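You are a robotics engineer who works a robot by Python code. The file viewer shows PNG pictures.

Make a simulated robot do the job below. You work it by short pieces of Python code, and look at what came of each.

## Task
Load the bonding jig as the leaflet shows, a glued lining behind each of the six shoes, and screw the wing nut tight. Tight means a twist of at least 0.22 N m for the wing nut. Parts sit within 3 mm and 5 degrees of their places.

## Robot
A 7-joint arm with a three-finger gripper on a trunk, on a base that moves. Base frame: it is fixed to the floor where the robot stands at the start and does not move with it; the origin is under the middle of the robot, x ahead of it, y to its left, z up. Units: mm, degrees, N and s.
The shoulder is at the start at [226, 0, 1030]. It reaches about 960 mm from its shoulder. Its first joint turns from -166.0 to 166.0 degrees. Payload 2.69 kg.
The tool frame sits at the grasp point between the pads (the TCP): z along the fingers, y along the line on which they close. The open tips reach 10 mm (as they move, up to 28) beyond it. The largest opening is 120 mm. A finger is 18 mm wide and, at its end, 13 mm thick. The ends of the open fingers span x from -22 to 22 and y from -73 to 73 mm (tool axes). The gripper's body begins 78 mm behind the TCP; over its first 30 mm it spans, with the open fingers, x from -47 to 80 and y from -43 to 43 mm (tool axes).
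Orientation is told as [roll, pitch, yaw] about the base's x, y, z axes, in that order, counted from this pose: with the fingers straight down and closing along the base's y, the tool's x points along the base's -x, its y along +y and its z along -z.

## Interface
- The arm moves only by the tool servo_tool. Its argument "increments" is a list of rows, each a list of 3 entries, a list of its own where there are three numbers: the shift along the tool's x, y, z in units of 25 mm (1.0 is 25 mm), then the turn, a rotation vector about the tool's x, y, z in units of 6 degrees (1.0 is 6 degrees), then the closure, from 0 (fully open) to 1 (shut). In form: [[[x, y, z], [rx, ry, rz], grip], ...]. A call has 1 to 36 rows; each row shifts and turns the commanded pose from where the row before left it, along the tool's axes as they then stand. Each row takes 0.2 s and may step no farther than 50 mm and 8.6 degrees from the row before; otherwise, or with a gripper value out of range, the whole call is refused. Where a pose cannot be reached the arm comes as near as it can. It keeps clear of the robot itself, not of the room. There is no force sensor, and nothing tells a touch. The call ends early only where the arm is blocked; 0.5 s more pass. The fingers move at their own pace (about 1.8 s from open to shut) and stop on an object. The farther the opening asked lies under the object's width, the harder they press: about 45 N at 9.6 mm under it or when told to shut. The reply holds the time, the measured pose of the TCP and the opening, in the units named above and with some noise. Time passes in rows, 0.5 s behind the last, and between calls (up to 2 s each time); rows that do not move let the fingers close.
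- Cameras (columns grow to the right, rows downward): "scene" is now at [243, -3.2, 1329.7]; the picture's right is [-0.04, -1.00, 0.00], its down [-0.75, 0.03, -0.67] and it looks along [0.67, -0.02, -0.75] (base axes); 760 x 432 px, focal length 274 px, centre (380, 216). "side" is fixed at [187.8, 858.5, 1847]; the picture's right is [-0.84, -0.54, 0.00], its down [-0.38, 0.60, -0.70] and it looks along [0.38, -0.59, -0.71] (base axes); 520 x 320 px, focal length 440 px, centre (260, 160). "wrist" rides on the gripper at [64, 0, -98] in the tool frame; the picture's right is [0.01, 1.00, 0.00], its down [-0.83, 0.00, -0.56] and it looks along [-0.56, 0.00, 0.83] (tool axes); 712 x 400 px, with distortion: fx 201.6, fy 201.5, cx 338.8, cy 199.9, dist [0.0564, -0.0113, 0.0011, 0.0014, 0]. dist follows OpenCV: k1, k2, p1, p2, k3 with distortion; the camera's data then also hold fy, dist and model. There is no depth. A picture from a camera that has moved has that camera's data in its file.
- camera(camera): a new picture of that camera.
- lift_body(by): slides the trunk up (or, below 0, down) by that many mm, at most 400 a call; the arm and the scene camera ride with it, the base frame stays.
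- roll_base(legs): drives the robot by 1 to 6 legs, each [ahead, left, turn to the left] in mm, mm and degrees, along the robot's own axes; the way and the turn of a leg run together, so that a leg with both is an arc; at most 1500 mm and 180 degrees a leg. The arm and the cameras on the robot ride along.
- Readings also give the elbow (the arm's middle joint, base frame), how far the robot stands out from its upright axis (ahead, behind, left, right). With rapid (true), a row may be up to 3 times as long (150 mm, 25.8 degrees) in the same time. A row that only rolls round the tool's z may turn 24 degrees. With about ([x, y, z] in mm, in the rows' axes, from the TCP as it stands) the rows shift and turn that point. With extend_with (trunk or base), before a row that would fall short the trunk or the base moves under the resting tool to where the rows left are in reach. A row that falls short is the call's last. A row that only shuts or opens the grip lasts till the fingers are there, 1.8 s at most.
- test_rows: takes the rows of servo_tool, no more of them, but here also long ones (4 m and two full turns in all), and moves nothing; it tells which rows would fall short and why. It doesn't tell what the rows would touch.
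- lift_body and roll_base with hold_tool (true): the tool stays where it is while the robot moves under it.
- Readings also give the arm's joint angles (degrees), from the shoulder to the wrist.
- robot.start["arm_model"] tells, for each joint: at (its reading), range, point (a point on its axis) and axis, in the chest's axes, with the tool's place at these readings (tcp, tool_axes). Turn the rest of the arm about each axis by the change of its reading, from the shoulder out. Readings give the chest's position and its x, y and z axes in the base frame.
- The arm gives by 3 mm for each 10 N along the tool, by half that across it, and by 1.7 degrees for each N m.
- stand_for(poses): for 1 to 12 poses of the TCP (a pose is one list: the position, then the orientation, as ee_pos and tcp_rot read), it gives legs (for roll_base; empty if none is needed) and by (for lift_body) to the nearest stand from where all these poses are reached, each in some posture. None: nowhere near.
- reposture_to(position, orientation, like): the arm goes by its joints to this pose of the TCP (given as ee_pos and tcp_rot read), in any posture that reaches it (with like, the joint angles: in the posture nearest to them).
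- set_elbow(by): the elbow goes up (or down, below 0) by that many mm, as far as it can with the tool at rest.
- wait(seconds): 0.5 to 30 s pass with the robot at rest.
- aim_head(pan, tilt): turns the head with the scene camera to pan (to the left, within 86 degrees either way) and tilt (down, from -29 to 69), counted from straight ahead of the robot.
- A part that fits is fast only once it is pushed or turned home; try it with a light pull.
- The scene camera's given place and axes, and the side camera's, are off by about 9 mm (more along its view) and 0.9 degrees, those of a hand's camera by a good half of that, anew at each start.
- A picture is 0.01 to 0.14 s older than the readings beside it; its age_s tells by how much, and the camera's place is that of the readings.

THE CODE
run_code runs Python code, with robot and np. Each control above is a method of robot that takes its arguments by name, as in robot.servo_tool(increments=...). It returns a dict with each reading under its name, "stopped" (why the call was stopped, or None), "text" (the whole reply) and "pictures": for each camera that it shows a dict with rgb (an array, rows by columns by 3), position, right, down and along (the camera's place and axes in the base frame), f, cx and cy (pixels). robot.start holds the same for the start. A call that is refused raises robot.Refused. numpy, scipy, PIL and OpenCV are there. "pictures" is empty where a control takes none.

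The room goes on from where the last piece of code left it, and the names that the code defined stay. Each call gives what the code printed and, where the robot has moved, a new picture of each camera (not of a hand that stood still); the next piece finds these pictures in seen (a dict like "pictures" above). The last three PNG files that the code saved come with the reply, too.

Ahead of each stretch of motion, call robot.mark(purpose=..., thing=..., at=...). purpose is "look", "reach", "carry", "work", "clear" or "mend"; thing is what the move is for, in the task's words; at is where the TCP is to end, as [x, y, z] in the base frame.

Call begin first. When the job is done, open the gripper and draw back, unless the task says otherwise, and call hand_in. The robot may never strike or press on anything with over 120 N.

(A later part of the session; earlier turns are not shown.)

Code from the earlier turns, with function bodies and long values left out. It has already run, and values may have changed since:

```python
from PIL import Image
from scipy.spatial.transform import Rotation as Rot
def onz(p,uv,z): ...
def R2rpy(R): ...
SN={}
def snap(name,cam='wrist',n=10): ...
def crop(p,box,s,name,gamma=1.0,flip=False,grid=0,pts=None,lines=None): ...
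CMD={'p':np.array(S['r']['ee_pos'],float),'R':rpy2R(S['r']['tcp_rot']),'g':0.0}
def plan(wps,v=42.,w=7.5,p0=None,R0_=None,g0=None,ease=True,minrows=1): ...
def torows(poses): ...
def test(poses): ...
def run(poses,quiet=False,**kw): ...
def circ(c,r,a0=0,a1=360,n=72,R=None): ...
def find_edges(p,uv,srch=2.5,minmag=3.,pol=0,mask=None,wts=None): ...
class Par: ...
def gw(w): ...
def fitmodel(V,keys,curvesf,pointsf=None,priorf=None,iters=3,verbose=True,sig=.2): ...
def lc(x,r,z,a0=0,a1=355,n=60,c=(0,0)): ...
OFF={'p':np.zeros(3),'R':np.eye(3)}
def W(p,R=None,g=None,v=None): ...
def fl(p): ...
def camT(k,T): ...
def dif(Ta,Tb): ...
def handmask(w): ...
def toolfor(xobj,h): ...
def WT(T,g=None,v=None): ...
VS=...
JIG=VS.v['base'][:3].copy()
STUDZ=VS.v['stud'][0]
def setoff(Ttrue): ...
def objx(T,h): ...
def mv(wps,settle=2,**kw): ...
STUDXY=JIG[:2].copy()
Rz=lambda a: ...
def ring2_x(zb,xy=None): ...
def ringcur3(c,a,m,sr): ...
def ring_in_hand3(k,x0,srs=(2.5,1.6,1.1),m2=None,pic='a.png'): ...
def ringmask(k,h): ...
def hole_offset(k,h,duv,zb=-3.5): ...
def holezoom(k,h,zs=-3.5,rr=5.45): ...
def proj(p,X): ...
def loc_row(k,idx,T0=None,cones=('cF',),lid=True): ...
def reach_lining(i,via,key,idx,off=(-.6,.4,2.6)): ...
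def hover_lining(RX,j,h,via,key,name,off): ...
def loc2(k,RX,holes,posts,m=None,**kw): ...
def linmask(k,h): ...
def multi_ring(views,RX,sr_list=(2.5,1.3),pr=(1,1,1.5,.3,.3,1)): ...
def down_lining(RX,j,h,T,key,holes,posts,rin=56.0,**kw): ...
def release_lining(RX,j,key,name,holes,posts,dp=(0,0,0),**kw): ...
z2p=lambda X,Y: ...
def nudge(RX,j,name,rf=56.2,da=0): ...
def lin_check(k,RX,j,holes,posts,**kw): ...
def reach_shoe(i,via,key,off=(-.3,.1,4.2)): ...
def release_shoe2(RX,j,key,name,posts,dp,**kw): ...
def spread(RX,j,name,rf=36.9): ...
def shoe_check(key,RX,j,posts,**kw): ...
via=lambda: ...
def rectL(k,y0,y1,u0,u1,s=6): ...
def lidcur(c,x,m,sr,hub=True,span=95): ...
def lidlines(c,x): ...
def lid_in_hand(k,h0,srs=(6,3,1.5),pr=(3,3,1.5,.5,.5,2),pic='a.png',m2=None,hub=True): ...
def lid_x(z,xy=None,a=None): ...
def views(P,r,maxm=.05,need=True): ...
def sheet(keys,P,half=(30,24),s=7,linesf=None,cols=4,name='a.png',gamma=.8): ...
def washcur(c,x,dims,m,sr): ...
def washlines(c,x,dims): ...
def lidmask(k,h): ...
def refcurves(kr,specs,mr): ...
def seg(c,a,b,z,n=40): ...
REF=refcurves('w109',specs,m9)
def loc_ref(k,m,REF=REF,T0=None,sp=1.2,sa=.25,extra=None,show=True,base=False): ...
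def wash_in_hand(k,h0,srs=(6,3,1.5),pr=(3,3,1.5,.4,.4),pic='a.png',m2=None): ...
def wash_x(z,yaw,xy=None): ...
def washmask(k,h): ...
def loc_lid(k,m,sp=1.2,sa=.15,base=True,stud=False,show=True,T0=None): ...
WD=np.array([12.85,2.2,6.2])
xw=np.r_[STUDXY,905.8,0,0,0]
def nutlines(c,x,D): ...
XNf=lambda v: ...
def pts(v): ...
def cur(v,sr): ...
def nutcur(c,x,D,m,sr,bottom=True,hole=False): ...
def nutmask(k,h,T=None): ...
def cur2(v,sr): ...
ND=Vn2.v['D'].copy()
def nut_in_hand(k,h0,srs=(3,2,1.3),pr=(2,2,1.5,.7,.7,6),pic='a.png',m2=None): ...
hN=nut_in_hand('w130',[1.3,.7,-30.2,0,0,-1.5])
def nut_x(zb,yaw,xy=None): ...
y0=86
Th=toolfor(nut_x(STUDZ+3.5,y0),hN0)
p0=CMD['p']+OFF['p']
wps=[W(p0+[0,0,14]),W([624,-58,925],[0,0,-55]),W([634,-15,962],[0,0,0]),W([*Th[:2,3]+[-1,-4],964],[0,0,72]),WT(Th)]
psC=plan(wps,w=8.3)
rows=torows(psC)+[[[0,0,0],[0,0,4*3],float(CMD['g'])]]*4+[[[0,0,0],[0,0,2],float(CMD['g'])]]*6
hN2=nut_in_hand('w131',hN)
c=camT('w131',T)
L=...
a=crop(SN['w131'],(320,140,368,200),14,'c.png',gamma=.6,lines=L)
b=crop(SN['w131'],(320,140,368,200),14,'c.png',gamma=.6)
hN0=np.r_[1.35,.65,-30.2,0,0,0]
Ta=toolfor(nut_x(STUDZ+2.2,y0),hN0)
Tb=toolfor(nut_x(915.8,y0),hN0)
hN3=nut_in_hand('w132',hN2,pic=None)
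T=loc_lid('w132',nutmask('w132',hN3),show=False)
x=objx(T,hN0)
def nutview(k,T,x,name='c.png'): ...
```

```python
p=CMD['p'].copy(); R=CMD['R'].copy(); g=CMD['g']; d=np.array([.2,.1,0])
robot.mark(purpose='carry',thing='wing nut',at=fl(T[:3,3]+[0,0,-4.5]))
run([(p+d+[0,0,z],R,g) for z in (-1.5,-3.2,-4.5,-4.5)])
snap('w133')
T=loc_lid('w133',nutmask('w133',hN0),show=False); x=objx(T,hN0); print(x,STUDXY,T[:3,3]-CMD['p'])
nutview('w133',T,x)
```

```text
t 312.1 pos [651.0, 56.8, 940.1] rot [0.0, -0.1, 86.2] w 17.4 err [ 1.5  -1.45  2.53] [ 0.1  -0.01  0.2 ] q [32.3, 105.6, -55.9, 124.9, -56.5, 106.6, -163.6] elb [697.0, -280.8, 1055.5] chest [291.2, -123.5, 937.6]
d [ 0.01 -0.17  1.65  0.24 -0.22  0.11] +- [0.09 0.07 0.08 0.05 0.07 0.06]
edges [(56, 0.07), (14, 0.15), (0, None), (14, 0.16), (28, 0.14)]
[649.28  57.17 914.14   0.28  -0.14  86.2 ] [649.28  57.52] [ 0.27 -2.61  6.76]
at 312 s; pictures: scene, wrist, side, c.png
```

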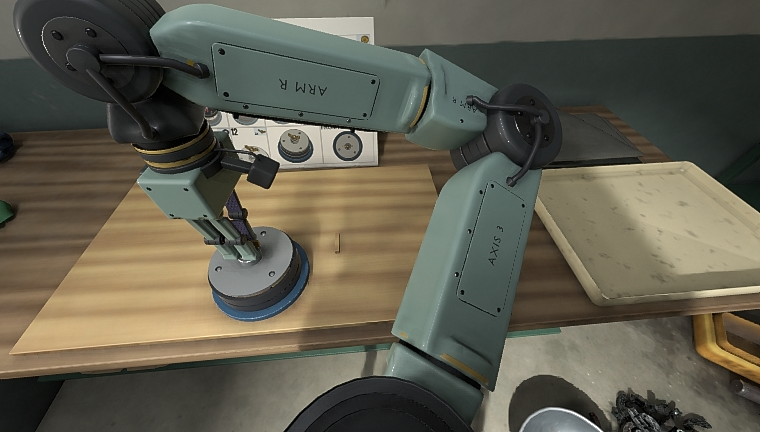

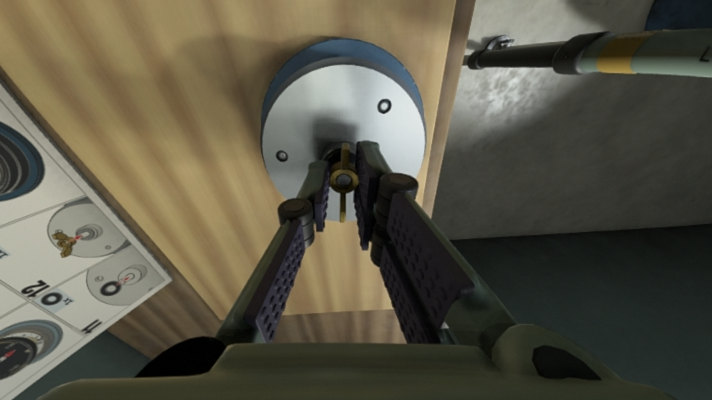

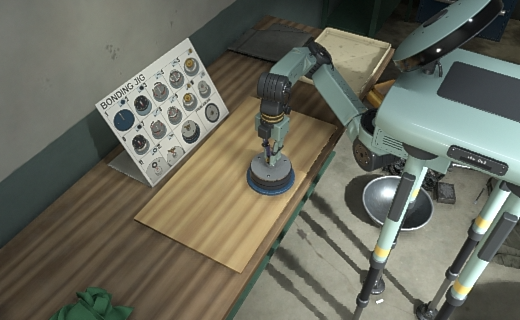

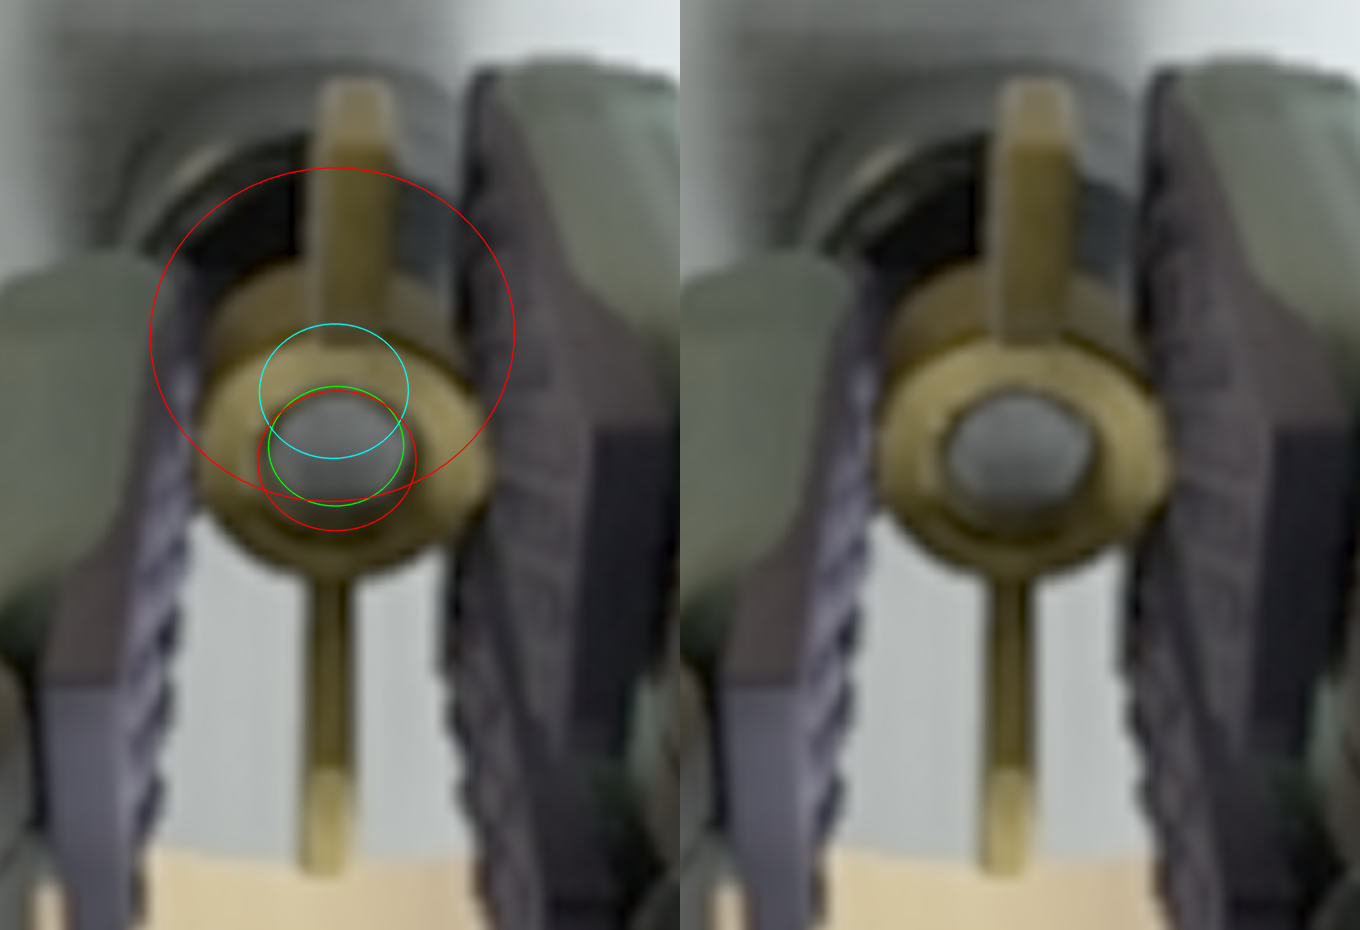

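```python
def rollrows(deg,g,step=23.5,ease=True):
    """pure rolls, clockwise seen from above for deg>0, eased"""
    n=int(np.ceil(abs(deg)/step+(1 if ease else 0))); w=np.ones(n)
    if ease and n>=2: w[0]=w[-1]=.5
    a=np.cumsum(w/w.sum()*deg); return a
def rollposes(deg,g,p=None,R=None,**kw):
    p=CMD['p'].copy() if p is None else p; R=CMD['R'].copy() if R is None else R
    a=rollrows(deg,g,**kw); gs=np.broadcast_to(g,len(a))
    return [(p.copy(),R@Rot.from_rotvec([0,0,np.radians(t)]).as_matrix(),float(gg)) for t,gg in zip(a,gs)]
ps=rollposes(330,CMD['g']); print(np.round([r[1][2]*6 for r in torows(ps)],1), torows(ps)[3]); test(ps)
robot.mark(purpose='work',thing='wing nut',at=fl(T[:3,3]+[0,0,-1.4]))
Tprev=T.copy(); run(ps)
snap('w134')
OFF['p']=np.array([0,-1,5.3]); 
T=loc_lid('w134',nutmask('w134',hN0),show=False,sp=2); x=objx(T,hN0); print(x,STUDXY,T[:3,3]-CMD['p'])
nutview('w134',T,x)
```

```text
[11. 22. 22. 22. 22. 22. 22. 22. 22. 22. 22. 22. 22. 22. 22. 11.] [[0.0, 0.0, 0.0], [0.0, 0.0, 3.666666666666666], 0.9333333333333333]
16 rows: every row is in reach
t 315.8 pos [651.2, 57.0, 939.0] rot [-0.2, -0.3, 116.3] w 17.4 err [ 1.7  -1.25  1.43] [ 0.36 -0.05  0.3 ] q [40.8, 118.5, -60.7, 124.9, -50.2, 94.3, 157.3] elb [644.7, -299.1, 1122.6] chest [292.3, -123.8, 936.1]
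d [0.43 0.3  0.23 0.09 0.02 0.36] +- [0.08 0.06 0.07 0.05 0.06 0.06]
edges [(57, 0.1), (14, 0.11), (9, 0.19), (14, 0.11), (29, 0.12)]
[649.4   57.63 912.57   0.27   0.08 116.5 ] [649.28  57.52] [ 1.13 -1.67  5.19]
at 316 s; pictures: scene, wrist, side, c.png
```

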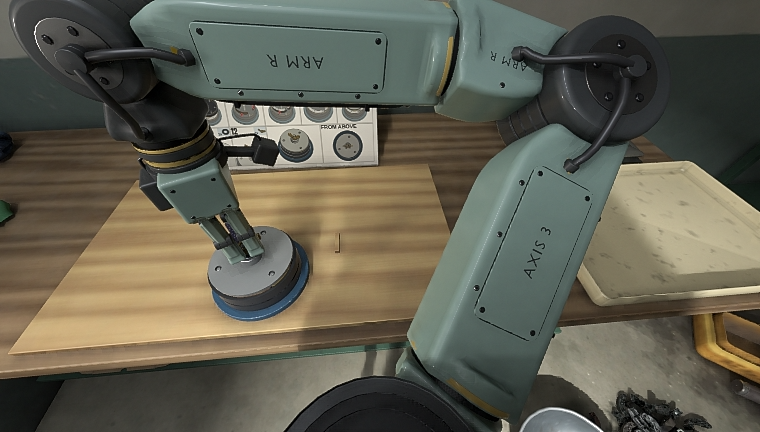

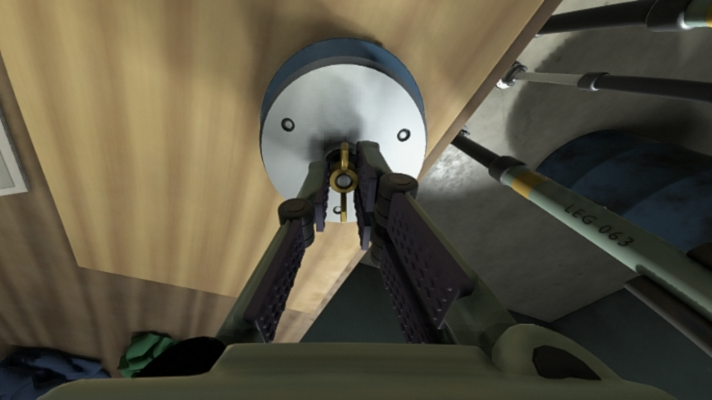

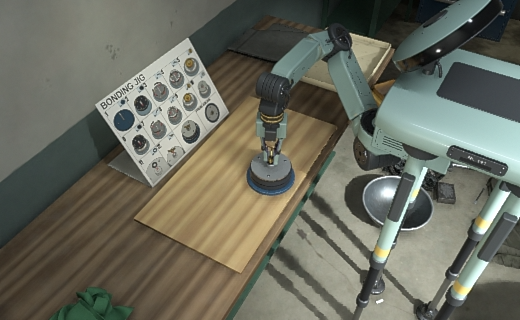

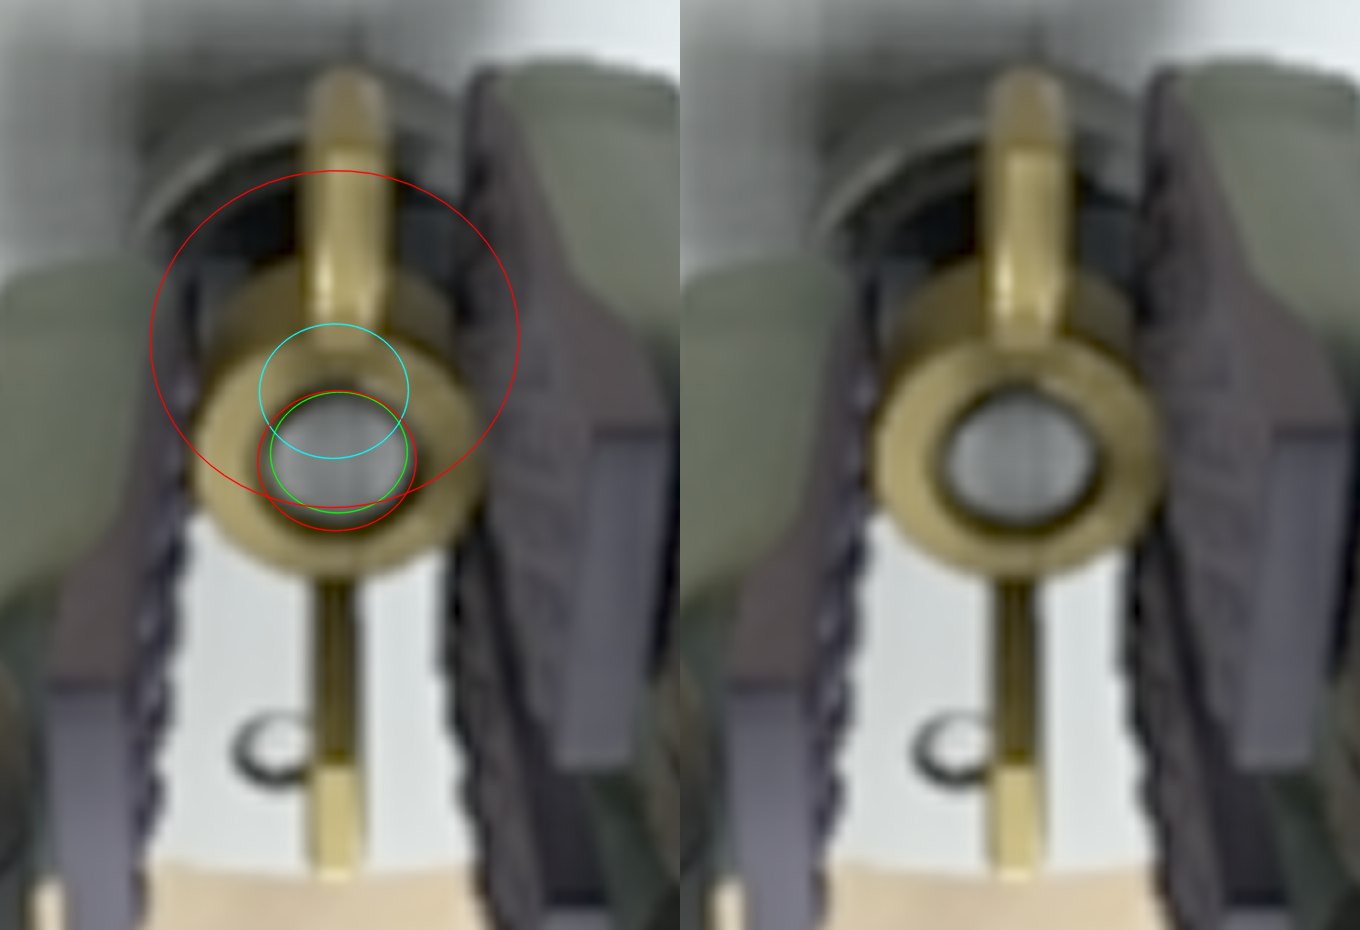

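```python
def nut_state(k,z0,pic='c.png',a0=0.,verbose=False):
    """nut height and angle on the stud, with the stud top as a local reference"""
    T=SN[k]['T']; yaw=R2rpy(T[:3,:3])[2]; c=camT(k,T); m=handmask(SN[k]['width']+1)
    Vv=Par(z=np.array([z0]),a=np.array([yaw+a0]),o=np.zeros(2))
    X=lambda v:np.r_[STUDXY+v['o'],v['z'],0,0,v['a']]
    def cur(v,sr):
        a=np.degrees(np.arctan2(JIG[1]-c['position'][1],JIG[0]-c['position'][0]))
        return nutcur(c,X(v),ND,m,sr)
    for sr in (2.5,1.8,1.3): fitmodel(Vv,['z','a','o'],lambda v:cur(v,sr),None,lambda v:np.r_[v['o']/.12,(v['z']-z0)/2],iters=2,verbose=verbose and sr<1.5)
    x=X(Vv.v); off=(x[5]-yaw+90)%180-90
    if pic:
        L=nutlines(c,x,ND)+[(proj(c,circ([*STUDXY,STUDZ],4.35)),(0,255,0))]+washlines(c,xw,WD)[:1]
        a=crop(SN[k],(310,135,378,228),10,pic,gamma=.6,lines=L); b=crop(SN[k],(310,135,378,228),10,pic,gamma=.6); Image.fromarray(np.hstack([a,b])).save(pic)
    print(k,'nut bottom %.2f angle %.1f offset to hand %.1f  h_z %.2f  o'%(x[2],x[5],off,x[2]-T[2,3]),Vv.v['o'],'true-cmd',T[:3,3]-SN[k]['cmd'][0])
    return x,off
for k,z in (('w132',915.7),('w133',914.1),('w134',912.6)): nut_state(k,z,pic=None)
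GC=gw(8); GO=gw(58)
def regrip_poses(back,dp):
    p=CMD['p'].copy(); R=CMD['R'].copy(); rz=lambda t:R@Rot.from_rotvec([0,0,np.radians(t)]).as_matrix()
    n=int(np.ceil((back-16)/23.6)); a=np.r_[8,8+np.arange(1,n+1)*(back-16)/n,back]; p2=p+np.array(dp,float)
    return [(p,R,GO)]+[(p2,rz(-t),GO) for t in a]+[(p2,rz(-back),GC)]
def stroke_poses(deg,p,R):
    n=int(np.ceil((deg-18)/23.6)); a=np.r_[10,10+np.arange(1,n+1)*(deg-18)/n,deg]
    return [(p,R@Rot.from_rotvec([0,0,np.radians(t)]).as_matrix(),GC) for t in a]
NUT=dict(z=912.57,k=134,turn=330.)
def cycle(back=180,fwd=180,hz=30.5,dxy=(0,0),pic='c.png'):
    dz=NUT['z']+hz-3.8-CMD['p'][2]
    ps=regrip_poses(back,[*dxy,dz]); ps+=stroke_poses(fwd,ps[-1][0],ps[-1][1])
    robot.mark(purpose='work',thing='wing nut',at=fl([*STUDXY,NUT['z']+hz-fwd/360*1.5]))
    r=run(ps); NUT['k']+=1; NUT['turn']+=fwd; k='w%d'%NUT['k']; snap(k); OFF['p']=np.array([.8,-1.5,3.2])
    T=loc_lid(k,nutmask(k,hN0),show=False,sp=2); x,off=nut_state(k,NUT['z']-fwd/360*1.5,pic=pic); NUT['z']=x[2]; NUT['off']=off; print('turned',NUT['turn'])
    return r,off
r,off=cycle()
```

```text
w132 nut bottom 915.79 angle 84.2 offset to hand -2.0  h_z -30.06  o [-0.33 -0.35] true-cmd [ 0.23 -2.29  3.78]
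w133 nut bottom 913.76 angle 85.1 offset to hand -1.1  h_z -30.57  o [ 0.1  -0.38] true-cmd [ 0.27 -2.61  6.76]
w134 nut bottom 911.78 angle 116.8 offset to hand 0.3  h_z -30.98  o [ 0.04 -0.04] true-cmd [ 1.13 -1.67  5.19]
t 322.0 pos [651.2, 58.4, 938.7] rot [-0.1, -0.3, 116.4] w 17.4 err [ 1.7   0.15 -0.57] [0.31 0.04 0.4 ] q [39.5, 116.8, -60.3, 124.9, -51.1, 95.9, 158.6] elb [657.5, -301.8, 1113.8] chest [292.3, -123.8, 936.5]
d [-0.14  0.53  0.37  0.16  0.05  0.92] +- [0.08 0.07 0.06 0.05 0.06 0.06]
edges [(57, 0.09), (14, 0.09), (9, 0.25), (14, 0.16), (26, 0.12)]
w135 nut bottom 911.06 angle 118.5 offset to hand 1.4  h_z -31.58  o [0.03 0.08] true-cmd [ 0.77 -0.96  3.38]
turned 510.0
at 322 s; pictures: scene, wrist, side, c.png
```

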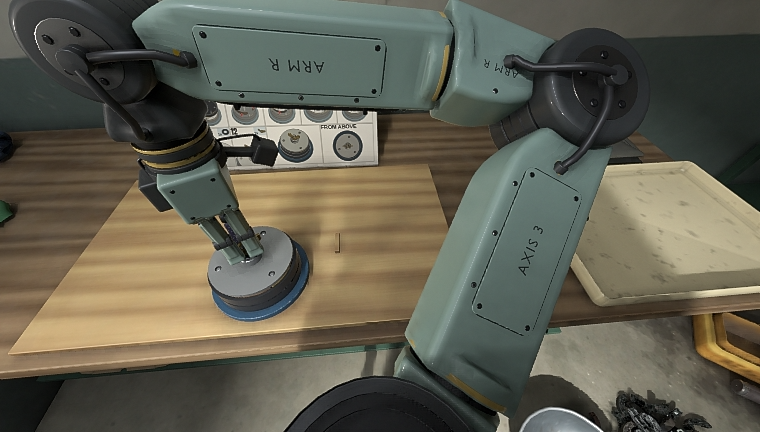

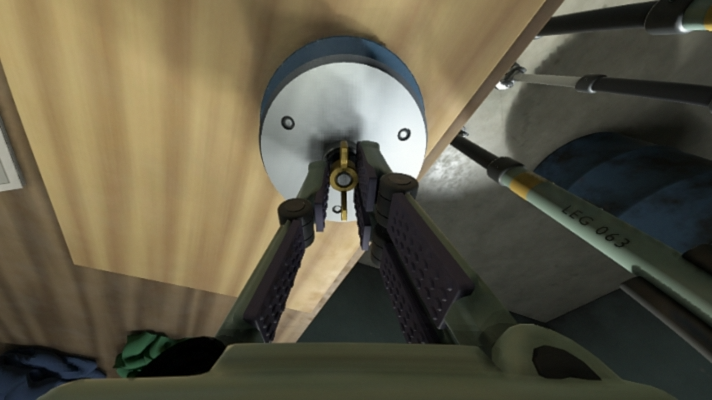

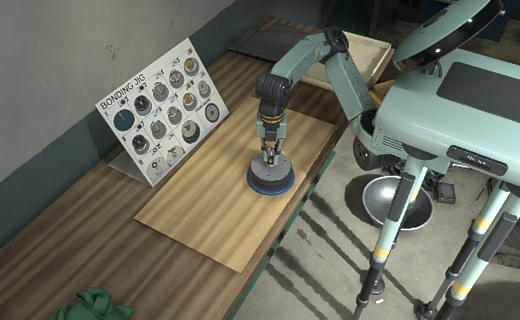

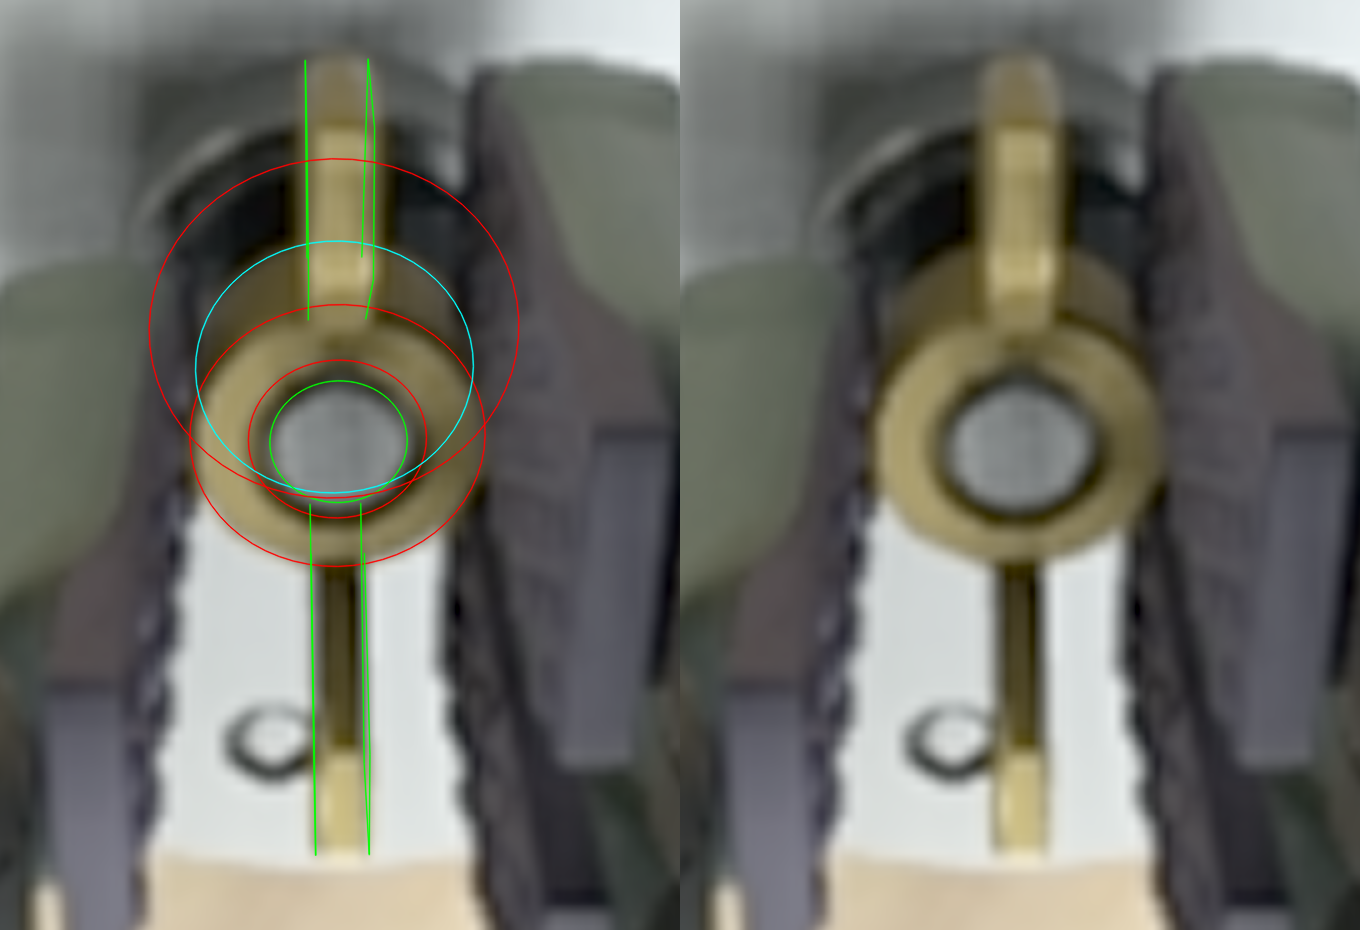

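```python
c4=camT('w134',SN['w134']['T']); m4=handmask(18)
REF2=refcurves('w134',[(seg(c4,(555,5),(445,138),831),4),(seg(c4,(84,267),(200,290),832.6),3),(seg(c4,(10,108),(75,260),832.6),3),(circ(VS.v['base'][:3],74.9,-64-55,-64+55,40),2)],m4)
def jig_check(k,show=False):
    Told=SN[k]['T'].copy(); curs=SN[k]['cur']; Tb=loc_ref(k,np.zeros((400,712),bool),REF=REF2,T0=Told,sp=.5,sa=.5,show=show); SN[k]['T']=Told; SN[k]['cur']=curs
    print(k,'background-based minus lid-based',dif(Tb,Told),'read yaw',R2rpy(SN[k]['R'])[2],'bg yaw',R2rpy(Tb[:3,:3])[2]); return Tb
jig_check('w134'); jig_check('w135',True)
ims=[crop(SN[k],(u-9,v-9,u+9,v+9),20,'b.png',gamma=1.2) for k,P in (('w134',((288,124),(404,135))),('w135',((288,122),(404,134)))) for u,v in P]; Image.fromarray(np.hstack(ims)).save('b.png')
```

```text
20 [4.7  0.57 0.  ] [0.23 0.04 0.  ]
40 [0.07 0.54 0.  ] [0.03 0.33 0.  ]
22 [2.3  2.67 0.  ] [1.29 1.39 0.  ]
39 [0.23 0.39 0.  ] [0.19 0.26 0.  ]
d [-0.46 -0.24 -0.46  0.03 -0.3  -0.32] +- [0.13 0.15 0.17 0.06 0.05 0.06]
edges [(25, 0.21), (40, 0.08), (17, 0.66), (40, 0.51)]
w134 background-based minus lid-based [-0.46 -0.24 -0.46  0.03 -0.3  -0.32] read yaw 116.3 bg yaw 116.17923845854463
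d [-0.38 -0.31 -0.65  0.1  -0.19 -0.37] +- [0.11 0.13 0.14 0.05 0.04 0.05]
edges [(23, 0.27), (40, 0.08), (16, 0.64), (40, 0.42)]
w135 background-based minus lid-based [-0.38 -0.31 -0.65  0.1  -0.19 -0.37] read yaw 116.4 bg yaw 116.76195252380137
at 322 s; pictures: a.png, b.png
```

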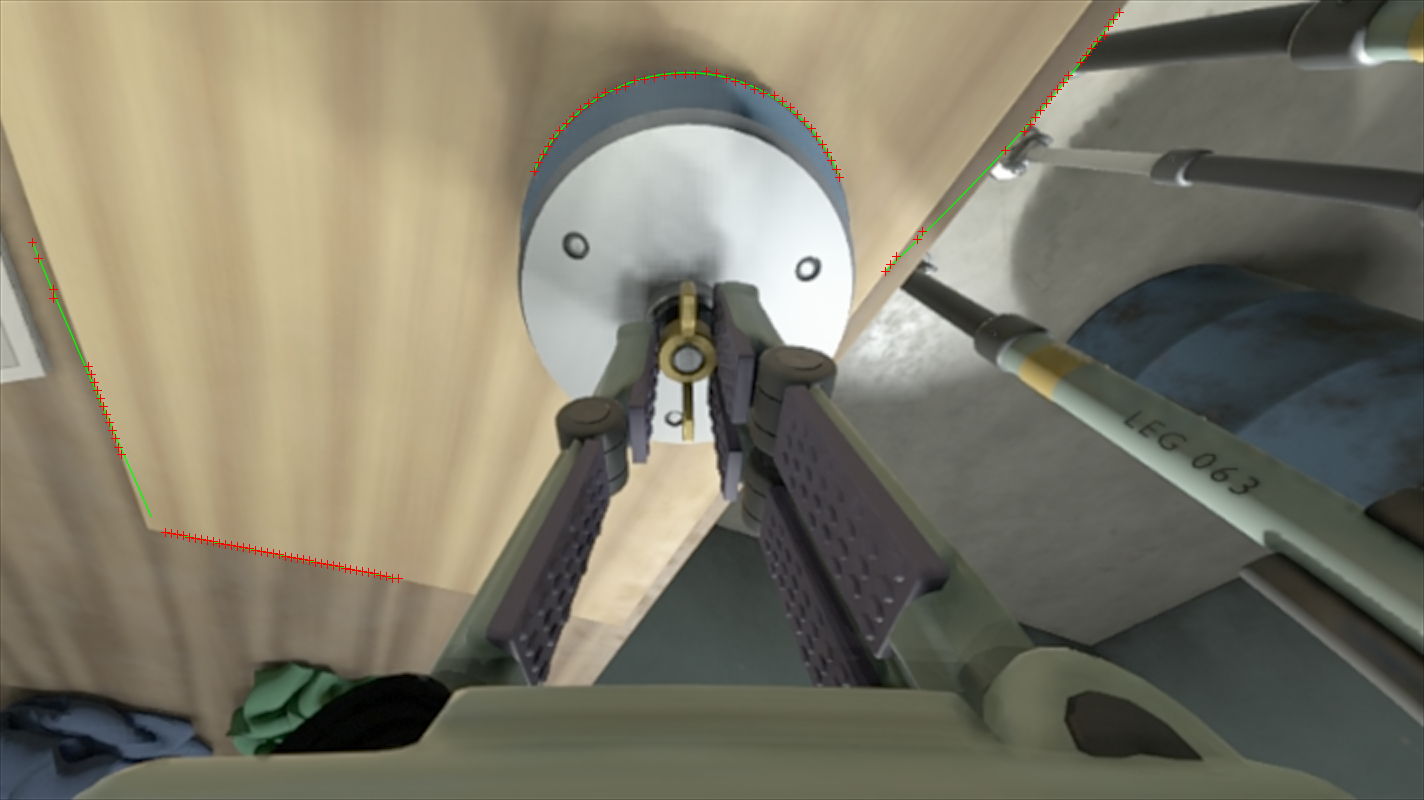

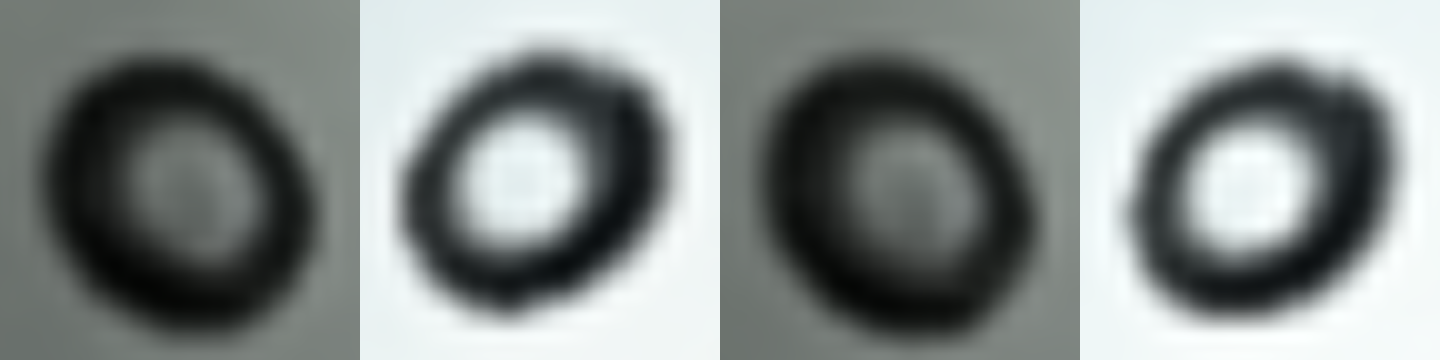

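```python
for i in range(3):
    o0=NUT['off']; r,off=cycle(hz=30.6)
    if abs(off-o0)>4 or abs(r['width']-17.4)>1.: print('changed'); break
```

```text
t 328.2 pos [650.0, 57.9, 937.3] rot [-0.1, -0.3, 116.5] w 17.4 err [ 0.5  -0.35 -0.56] [0.31 0.04 0.5 ] q [40.2, 117.7, -60.5, 125.1, -50.7, 94.9, 157.7] elb [649.0, -301.7, 1119.1] chest [292.5, -123.8, 935.8]
d [ 0.37  0.82  0.43  0.19 -0.07  1.07] +- [0.08 0.07 0.06 0.05 0.06 0.06]
edges [(57, 0.09), (14, 0.09), (9, 0.22), (14, 0.19), (27, 0.13)]
w136 nut bottom 910.28 angle 118.8 offset to hand 1.4  h_z -31.05  o [0.07 0.05] true-cmd [ 0.83 -1.1   3.47]
turned 690.0
t 334.6 pos [650.5, 59.6, 937.4] rot [0.0, -0.4, 116.4] w 17.4 err [1.   1.35 0.32] [0.36 0.18 0.4 ] q [40.9, 118.4, -61.1, 125.4, -50.4, 93.7, 157.2] elb [647.4, -300.7, 1122.8] chest [292.2, -123.8, 938.2]
d [ 0.37  0.05 -0.27  0.03 -0.08  1.31] +- [0.07 0.06 0.06 0.05 0.06 0.05]
edges [(57, 0.08), (14, 0.08), (9, 0.12), (14, 0.11), (28, 0.11)]
w137 nut bottom 909.94 angle 119.3 offset to hand 1.7  h_z -30.18  o [ 0.15 -0.09] true-cmd [ 0.89 -1.11  3.05]
turned 870.0
t 341.0 pos [650.4, 59.8, 937.0] rot [0.2, -0.4, 116.6] w 17.4 err [0.9  1.55 0.26] [0.27 0.36 0.6 ] q [39.4, 116.2, -60.4, 125.2, -51.5, 95.8, 158.5] elb [655.3, -298.3, 1109.8] chest [293.8, -125.4, 937.5]
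d [ 0.33 -0.01 -0.4   0.24 -0.1   1.12] +- [0.07 0.06 0.06 0.05 0.06 0.06]
edges [(57, 0.09), (14, 0.09), (9, 0.14), (14, 0.18), (28, 0.13)]
w138 nut bottom 908.85 angle 119.7 offset to hand 2.2  h_z -30.78  o [0.11 0.04] true-cmd [ 0.81 -0.98  2.89]
turned 1050.0
at 341 s; pictures: scene, wrist, side, c.png
```

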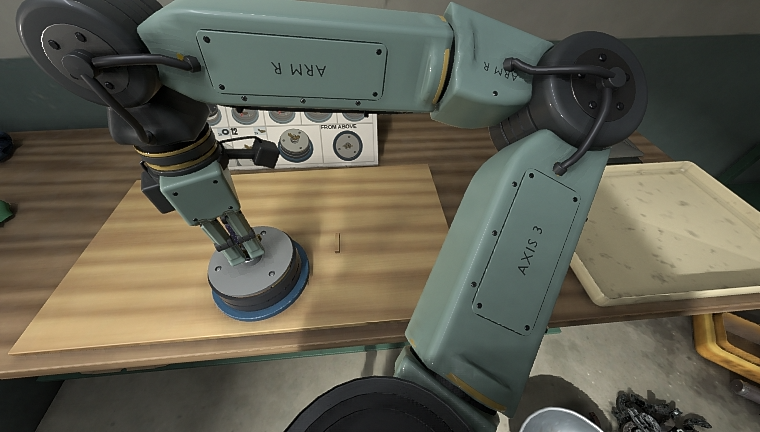

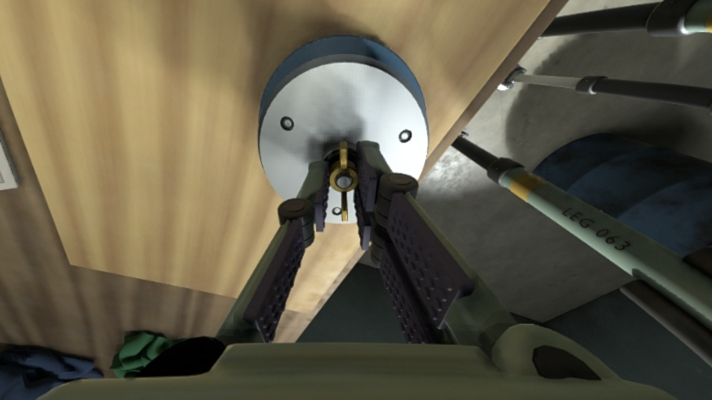

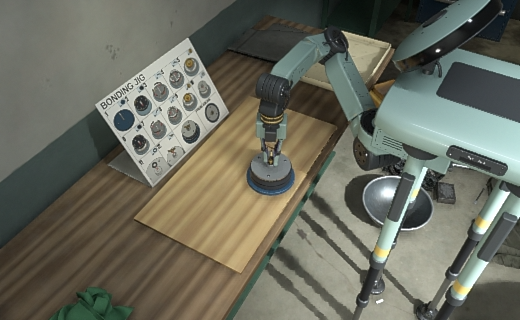

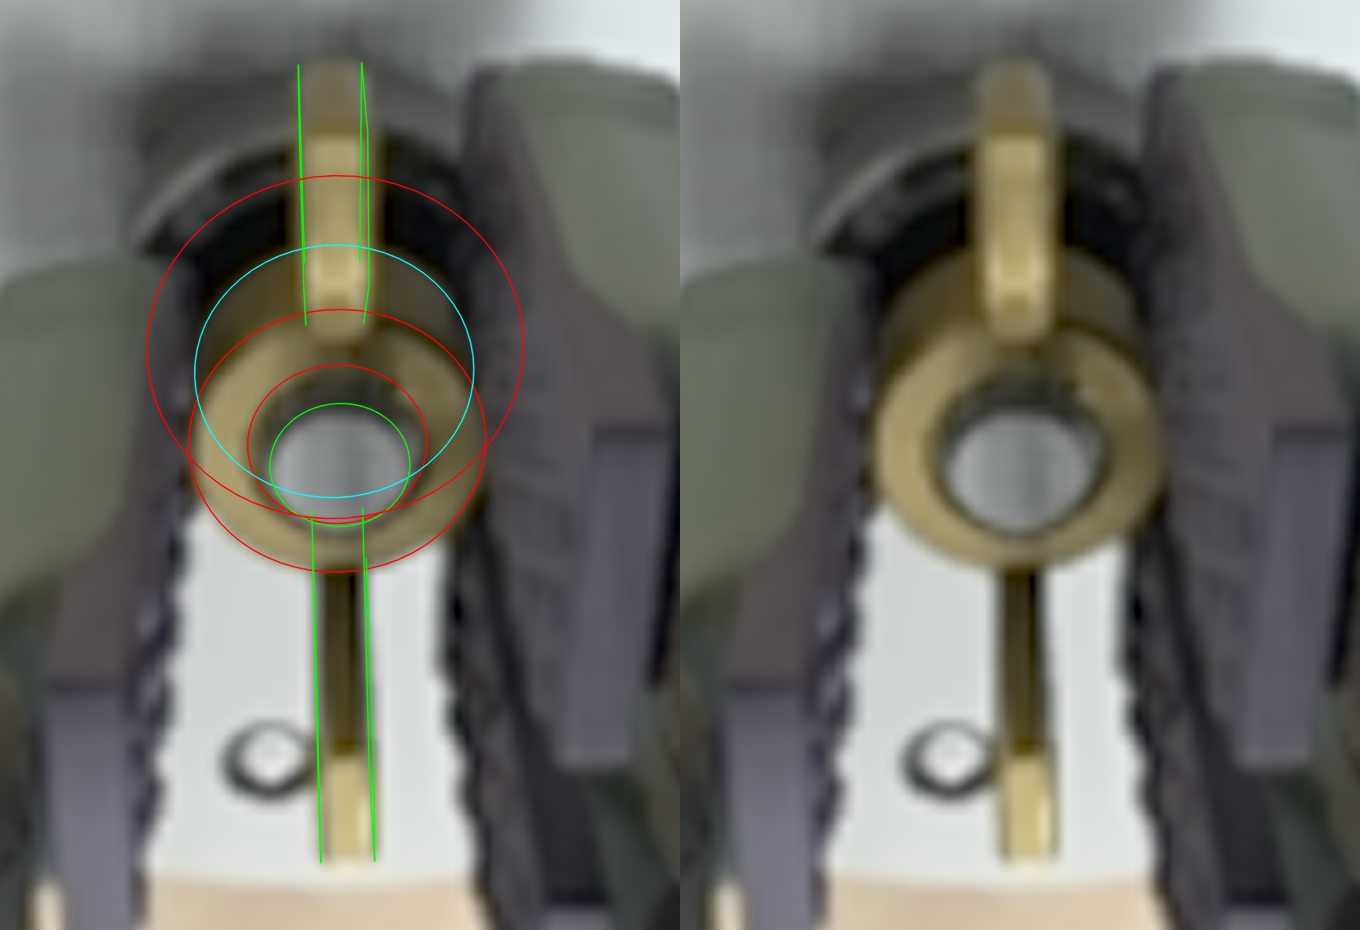

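```python
NUT['z']=908.88
r,off=cycle(back=194,fwd=180,hz=31.6); o1=off
print(r['width'])
```

```text
t 347.8 pos [649.9, 58.1, 936.5] rot [-0.1, -0.3, 130.1] w 17.4 err [ 0.4  -0.15 -0.18] [0.29 0.12 0.1 ] q [39.1, 115.4, -60.2, 125.5, -52.0, 96.3, 145.5] elb [657.8, -301.7, 1108.9] chest [292.1, -124.1, 937.6]
d [ 0.13  0.9  -0.73  0.06 -0.06  1.51] +- [0.07 0.07 0.06 0.05 0.05 0.06]
edges [(57, 0.08), (14, 0.14), (0, None), (14, 0.13), (28, 0.11)]
w139 nut bottom 908.78 angle 131.1 offset to hand -0.5  h_z -30.30  o [-0.02  0.05] true-cmd [ 0.73 -0.91  2.4 ]
turned 1230.0
17.4
at 348 s; pictures: scene, wrist, side, c.png
```

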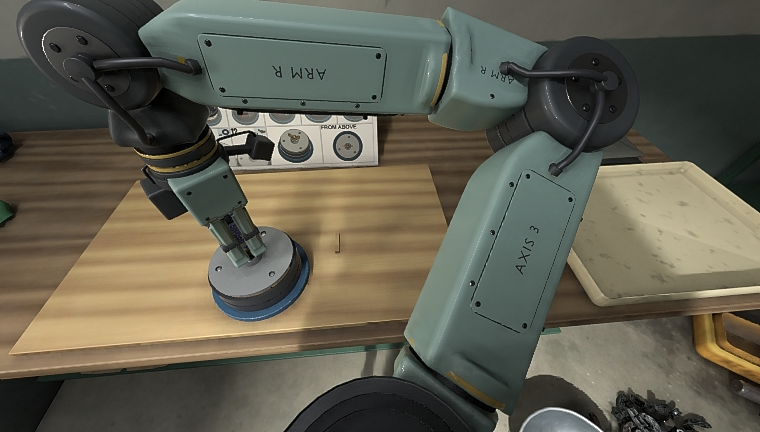

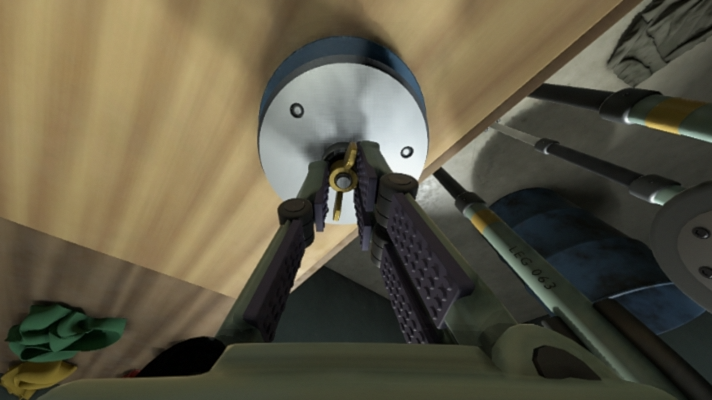

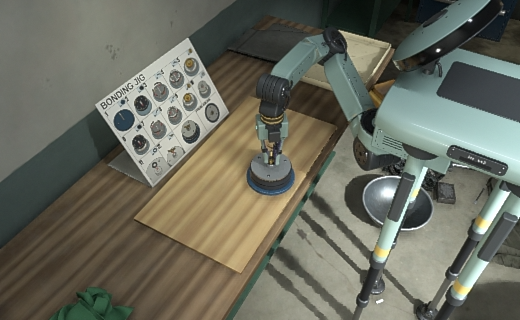

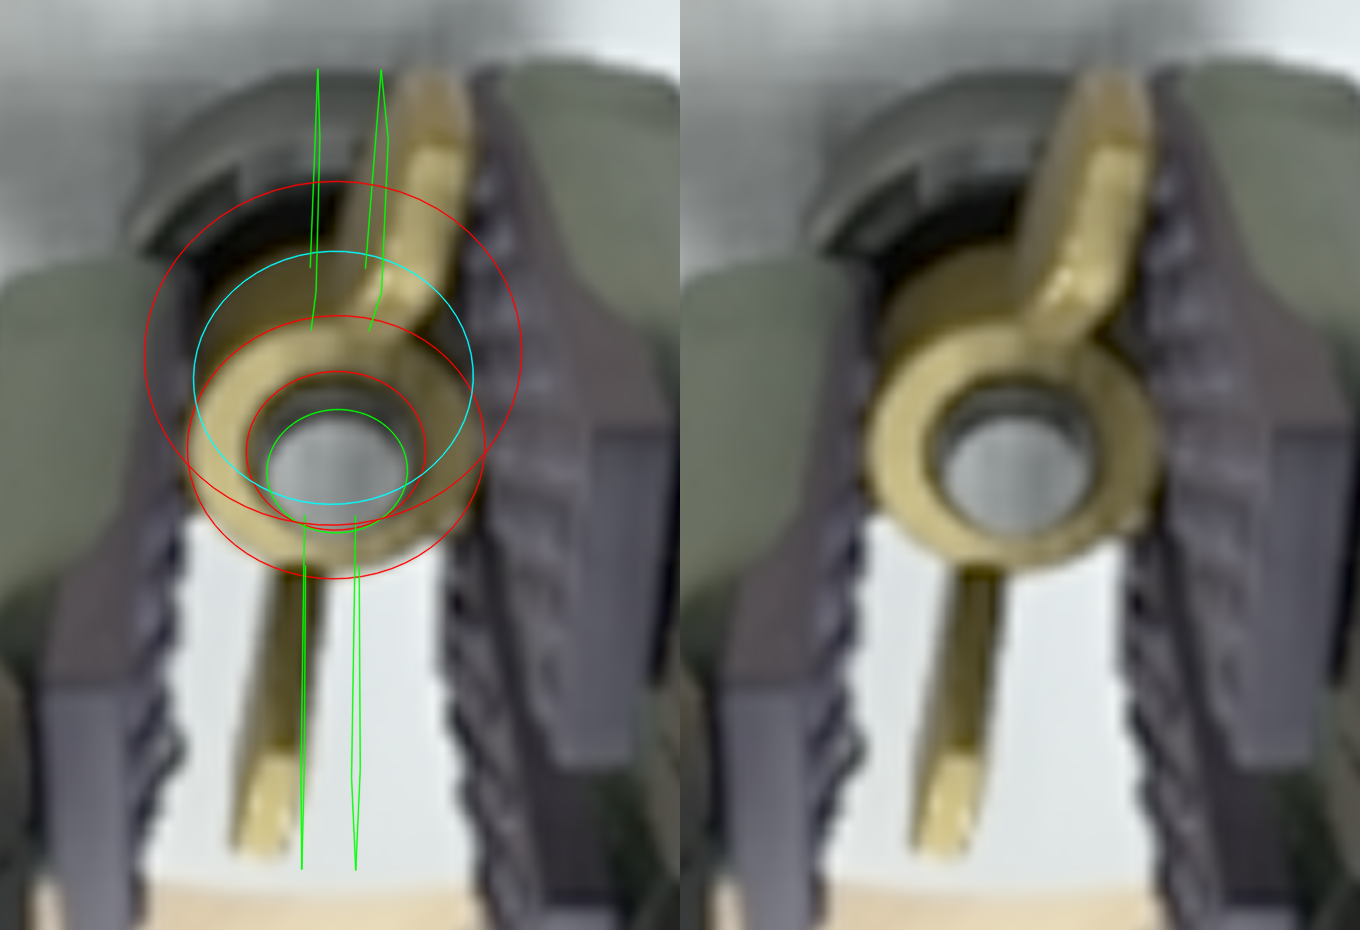

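```python
x,off=nut_state('w139',908.1,a0=-11); NUT['z']=908.13; NUT['off']=off
# table front edge and board's left edge as straight lines
E=REF[1]; d=E[-1]-E[0]; d/=np.linalg.norm(d); print(E[0],E[-1])
k='w134'; c4=camT(k,SN[k]['T'])
def edge_line(k,A,B,z,sr=3,n=60):
    c=camT(k,SN[k]['T']); X=np.linspace(A,B,n); e,nn,ok=find_edges(c,proj(c,X),srch=sr,mask=handmask(19),minmag=1.5); Y=onz(c,e[ok],z)
    for i in range(3):
        m_=Y.mean(0); u=np.linalg.svd(Y[:,:2]-m_[:2])[2][0]; r_=(Y[:,:2]-m_[:2])@np.array([-u[1],u[0]]); Y=Y[np.abs(r_)<max(2*np.median(np.abs(r_)),.05)]
    return (np.degrees(np.arctan2(u[1],u[0]))+45)%180-45,len(Y),m_
for k in ['w131','w132','w133','w134','w135','w136','w137','w138','w139']:
    T_=SN[k]['T']
    a=edge_line(k,E[0]+d*(E[0][1]+70)/abs(d[1]),E[0]+d*(E[0][1]-90)/abs(d[1]),831)
    b=edge_line(k,REF2[1][0],REF2[1][-1],832.6,sr=4)
    print(k,'lid-based yaw %.2f read %.2f'%(R2rpy(T_[:3,:3])[2],R2rpy(SN[k]['R'])[2]),'front edge %.2f (%d) left edge %.2f (%d)'%(a[0],a[1],b[0],b[1]),a[2],b[2])
```

```text
w139 nut bottom 908.15 angle 119.2 offset to hand -12.3  h_z -30.93  o [-0.01  0.03] true-cmd [ 0.73 -0.91  2.4 ]
[536.88 296.1  831.  ] [542.42 169.89 831.  ]
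Traceback (most recent call last):
  File "code221", line 13, in <module>
    b=edge_line(k,REF2[1][0],REF2[1][-1],832.6,sr=4)
  File "code221", line 6, in edge_line
    c=camT(k,SN[k]['T']); X=np.linspace(A,B,n); e,nn,ok=find_edges(c,proj(c,X),srch=sr,mask=handmask(19),minmag=1.5); Y=onz(c,e[ok],z)
                                                                                                                        ~~~^^^^^^^^^^^
  File "code2", line 23, in onz
    d=ray(p,uv); t=(z-p['position'][2])/d[:,2]
  File "code2", line 11, in ray
    n=cv2.undistortPointsIter(uv,Kmat(p),np.array(p.get('dist',np.zeros(5)),float),None,None,(3,50,1e-9)).reshape(-1,2)
      ~~~~~~~~~~~~~~~~~~~~~~~^^^^^^^^^^^^^^^^^^^^^^^^^^^^^^^^^^^^^^^^^^^^^^^^^^^^^^^^^^^^^^^^^^^^^^^^^^^^
cv2.error: OpenCV(4.12.0) /io/opencv/modules/calib3d/src/undistort.dispatch.cpp:347: error: (-215:Assertion failed) CV_IS_MAT(_src) && CV_IS_MAT(_dst) && (_src->rows == 1 || _src->cols == 1) && (_dst->rows == 1 || _dst->cols == 1) && _src->cols + _src->rows - 1 == _dst->rows + _dst->cols - 1 && (CV_MAT_TYPE(_src->type) == CV_32FC2 || CV_MAT_TYPE(_src->type) == CV_64FC2) && (CV_MAT_TYPE(_dst->type) == CV_32FC2 || CV_MAT_TYPE(_dst->type) == CV_64FC2) in function 'cvUndistortPointsInternal'
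at 348 s; pictures: c.png
```

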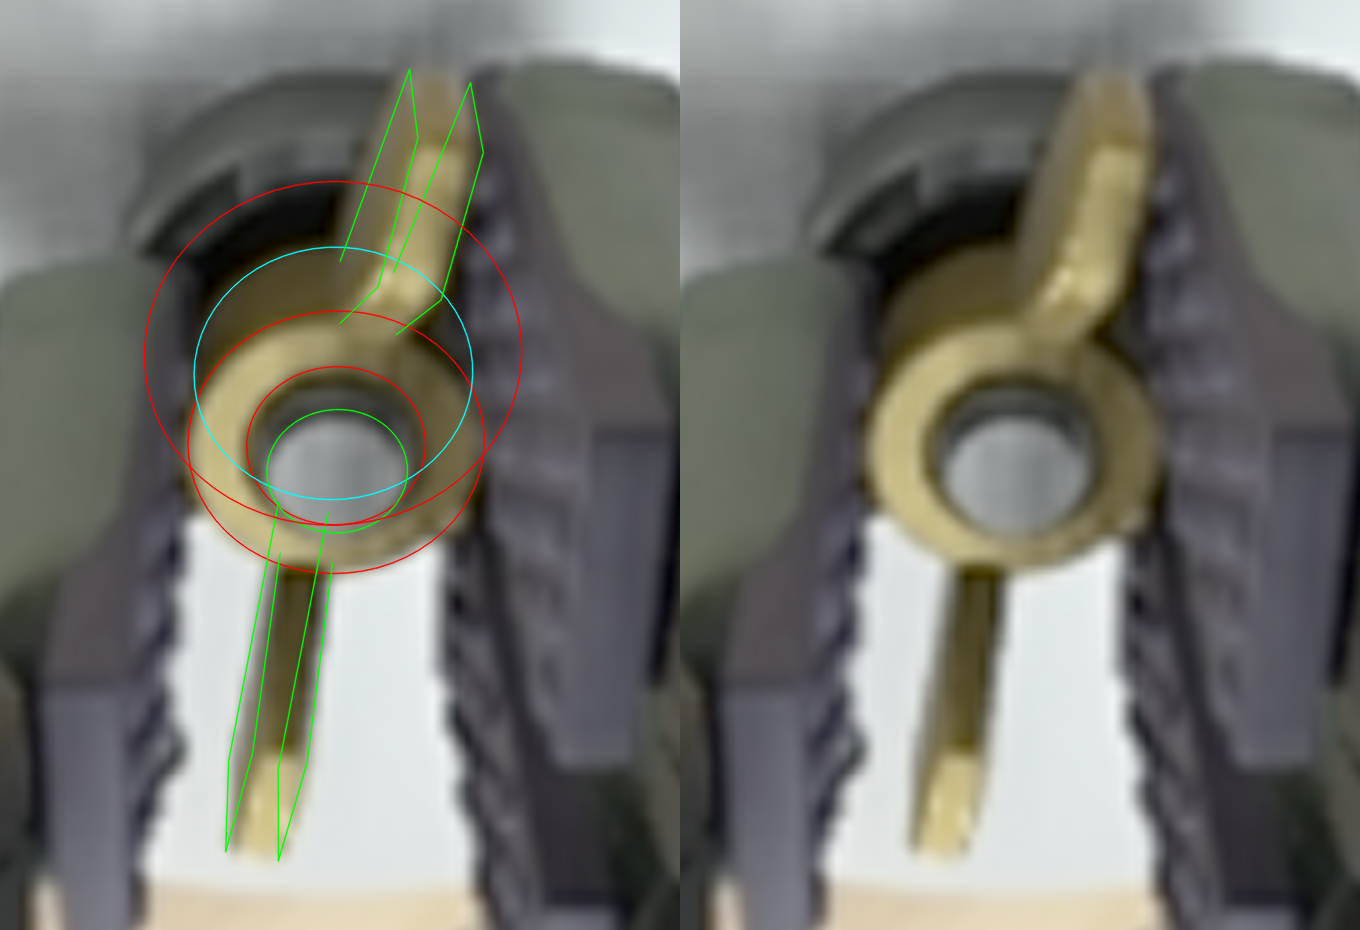

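```python
for k in ['w131','w132','w133','w134','w135','w136','w137','w138','w139']:
    T_=SN[k]['T']; o=[]
    for args in ((E[0]+d*(E[0][1]+70)/abs(d[1]),E[0]+d*(E[0][1]-90)/abs(d[1]),831,3),(REF2[1][0],REF2[1][-1],832.6,4)):
        try: a=edge_line(k,*args); o.append('%.2f (%d) %s'%(a[0],a[1],a[2][:2]))
        except Exception as e: o.append('-')
    print(k,'lid-based yaw %.2f read %.2f q7 %.1f'%(R2rpy(T_[:3,:3])[2],R2rpy(SN[k]['R'])[2],SN[k]['q'][6]),o)
print(np.degrees(np.arctan2(d[1],d[0]))%180)
```

```text
w131 lid-based yaw 86.33 read 86.20 q7 -161.8 ['92.90 (28) [546.64  24.36]', '-']
w132 lid-based yaw 86.13 read 86.10 q7 -163.6 ['92.94 (32) [546.55  31.21]', '-']
w133 lid-based yaw 86.20 read 86.20 q7 -163.6 ['92.96 (26) [546.38  34.33]', '-']
w134 lid-based yaw 116.50 read 116.30 q7 157.3 ['92.73 (22) [550.57 -10.07]', '2.54 (37) [823.5  394.82]']
w135 lid-based yaw 117.13 read 116.40 q7 158.6 ['92.76 (18) [551.11 -20.33]', '2.64 (33) [821.42 395.01]']
w136 lid-based yaw 117.39 read 116.50 q7 157.7 ['92.76 (19) [550.74 -13.62]', '2.63 (35) [816.38 393.84]']
w137 lid-based yaw 117.54 read 116.40 q7 157.2 ['92.81 (25) [550.55  -7.89]', '2.62 (44) [817.59 394.31]']
w138 lid-based yaw 117.49 read 116.60 q7 158.5 ['92.75 (24) [550.62  -7.29]', '2.65 (34) [818.82 394.17]']
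w139 lid-based yaw 131.56 read 130.10 q7 145.5 ['92.70 (22) [552.22 -28.31]', '2.55 (29) [814.31 393.26]']
92.50927754700989
at 348 s; pictures: none, as the robot has not moved
```

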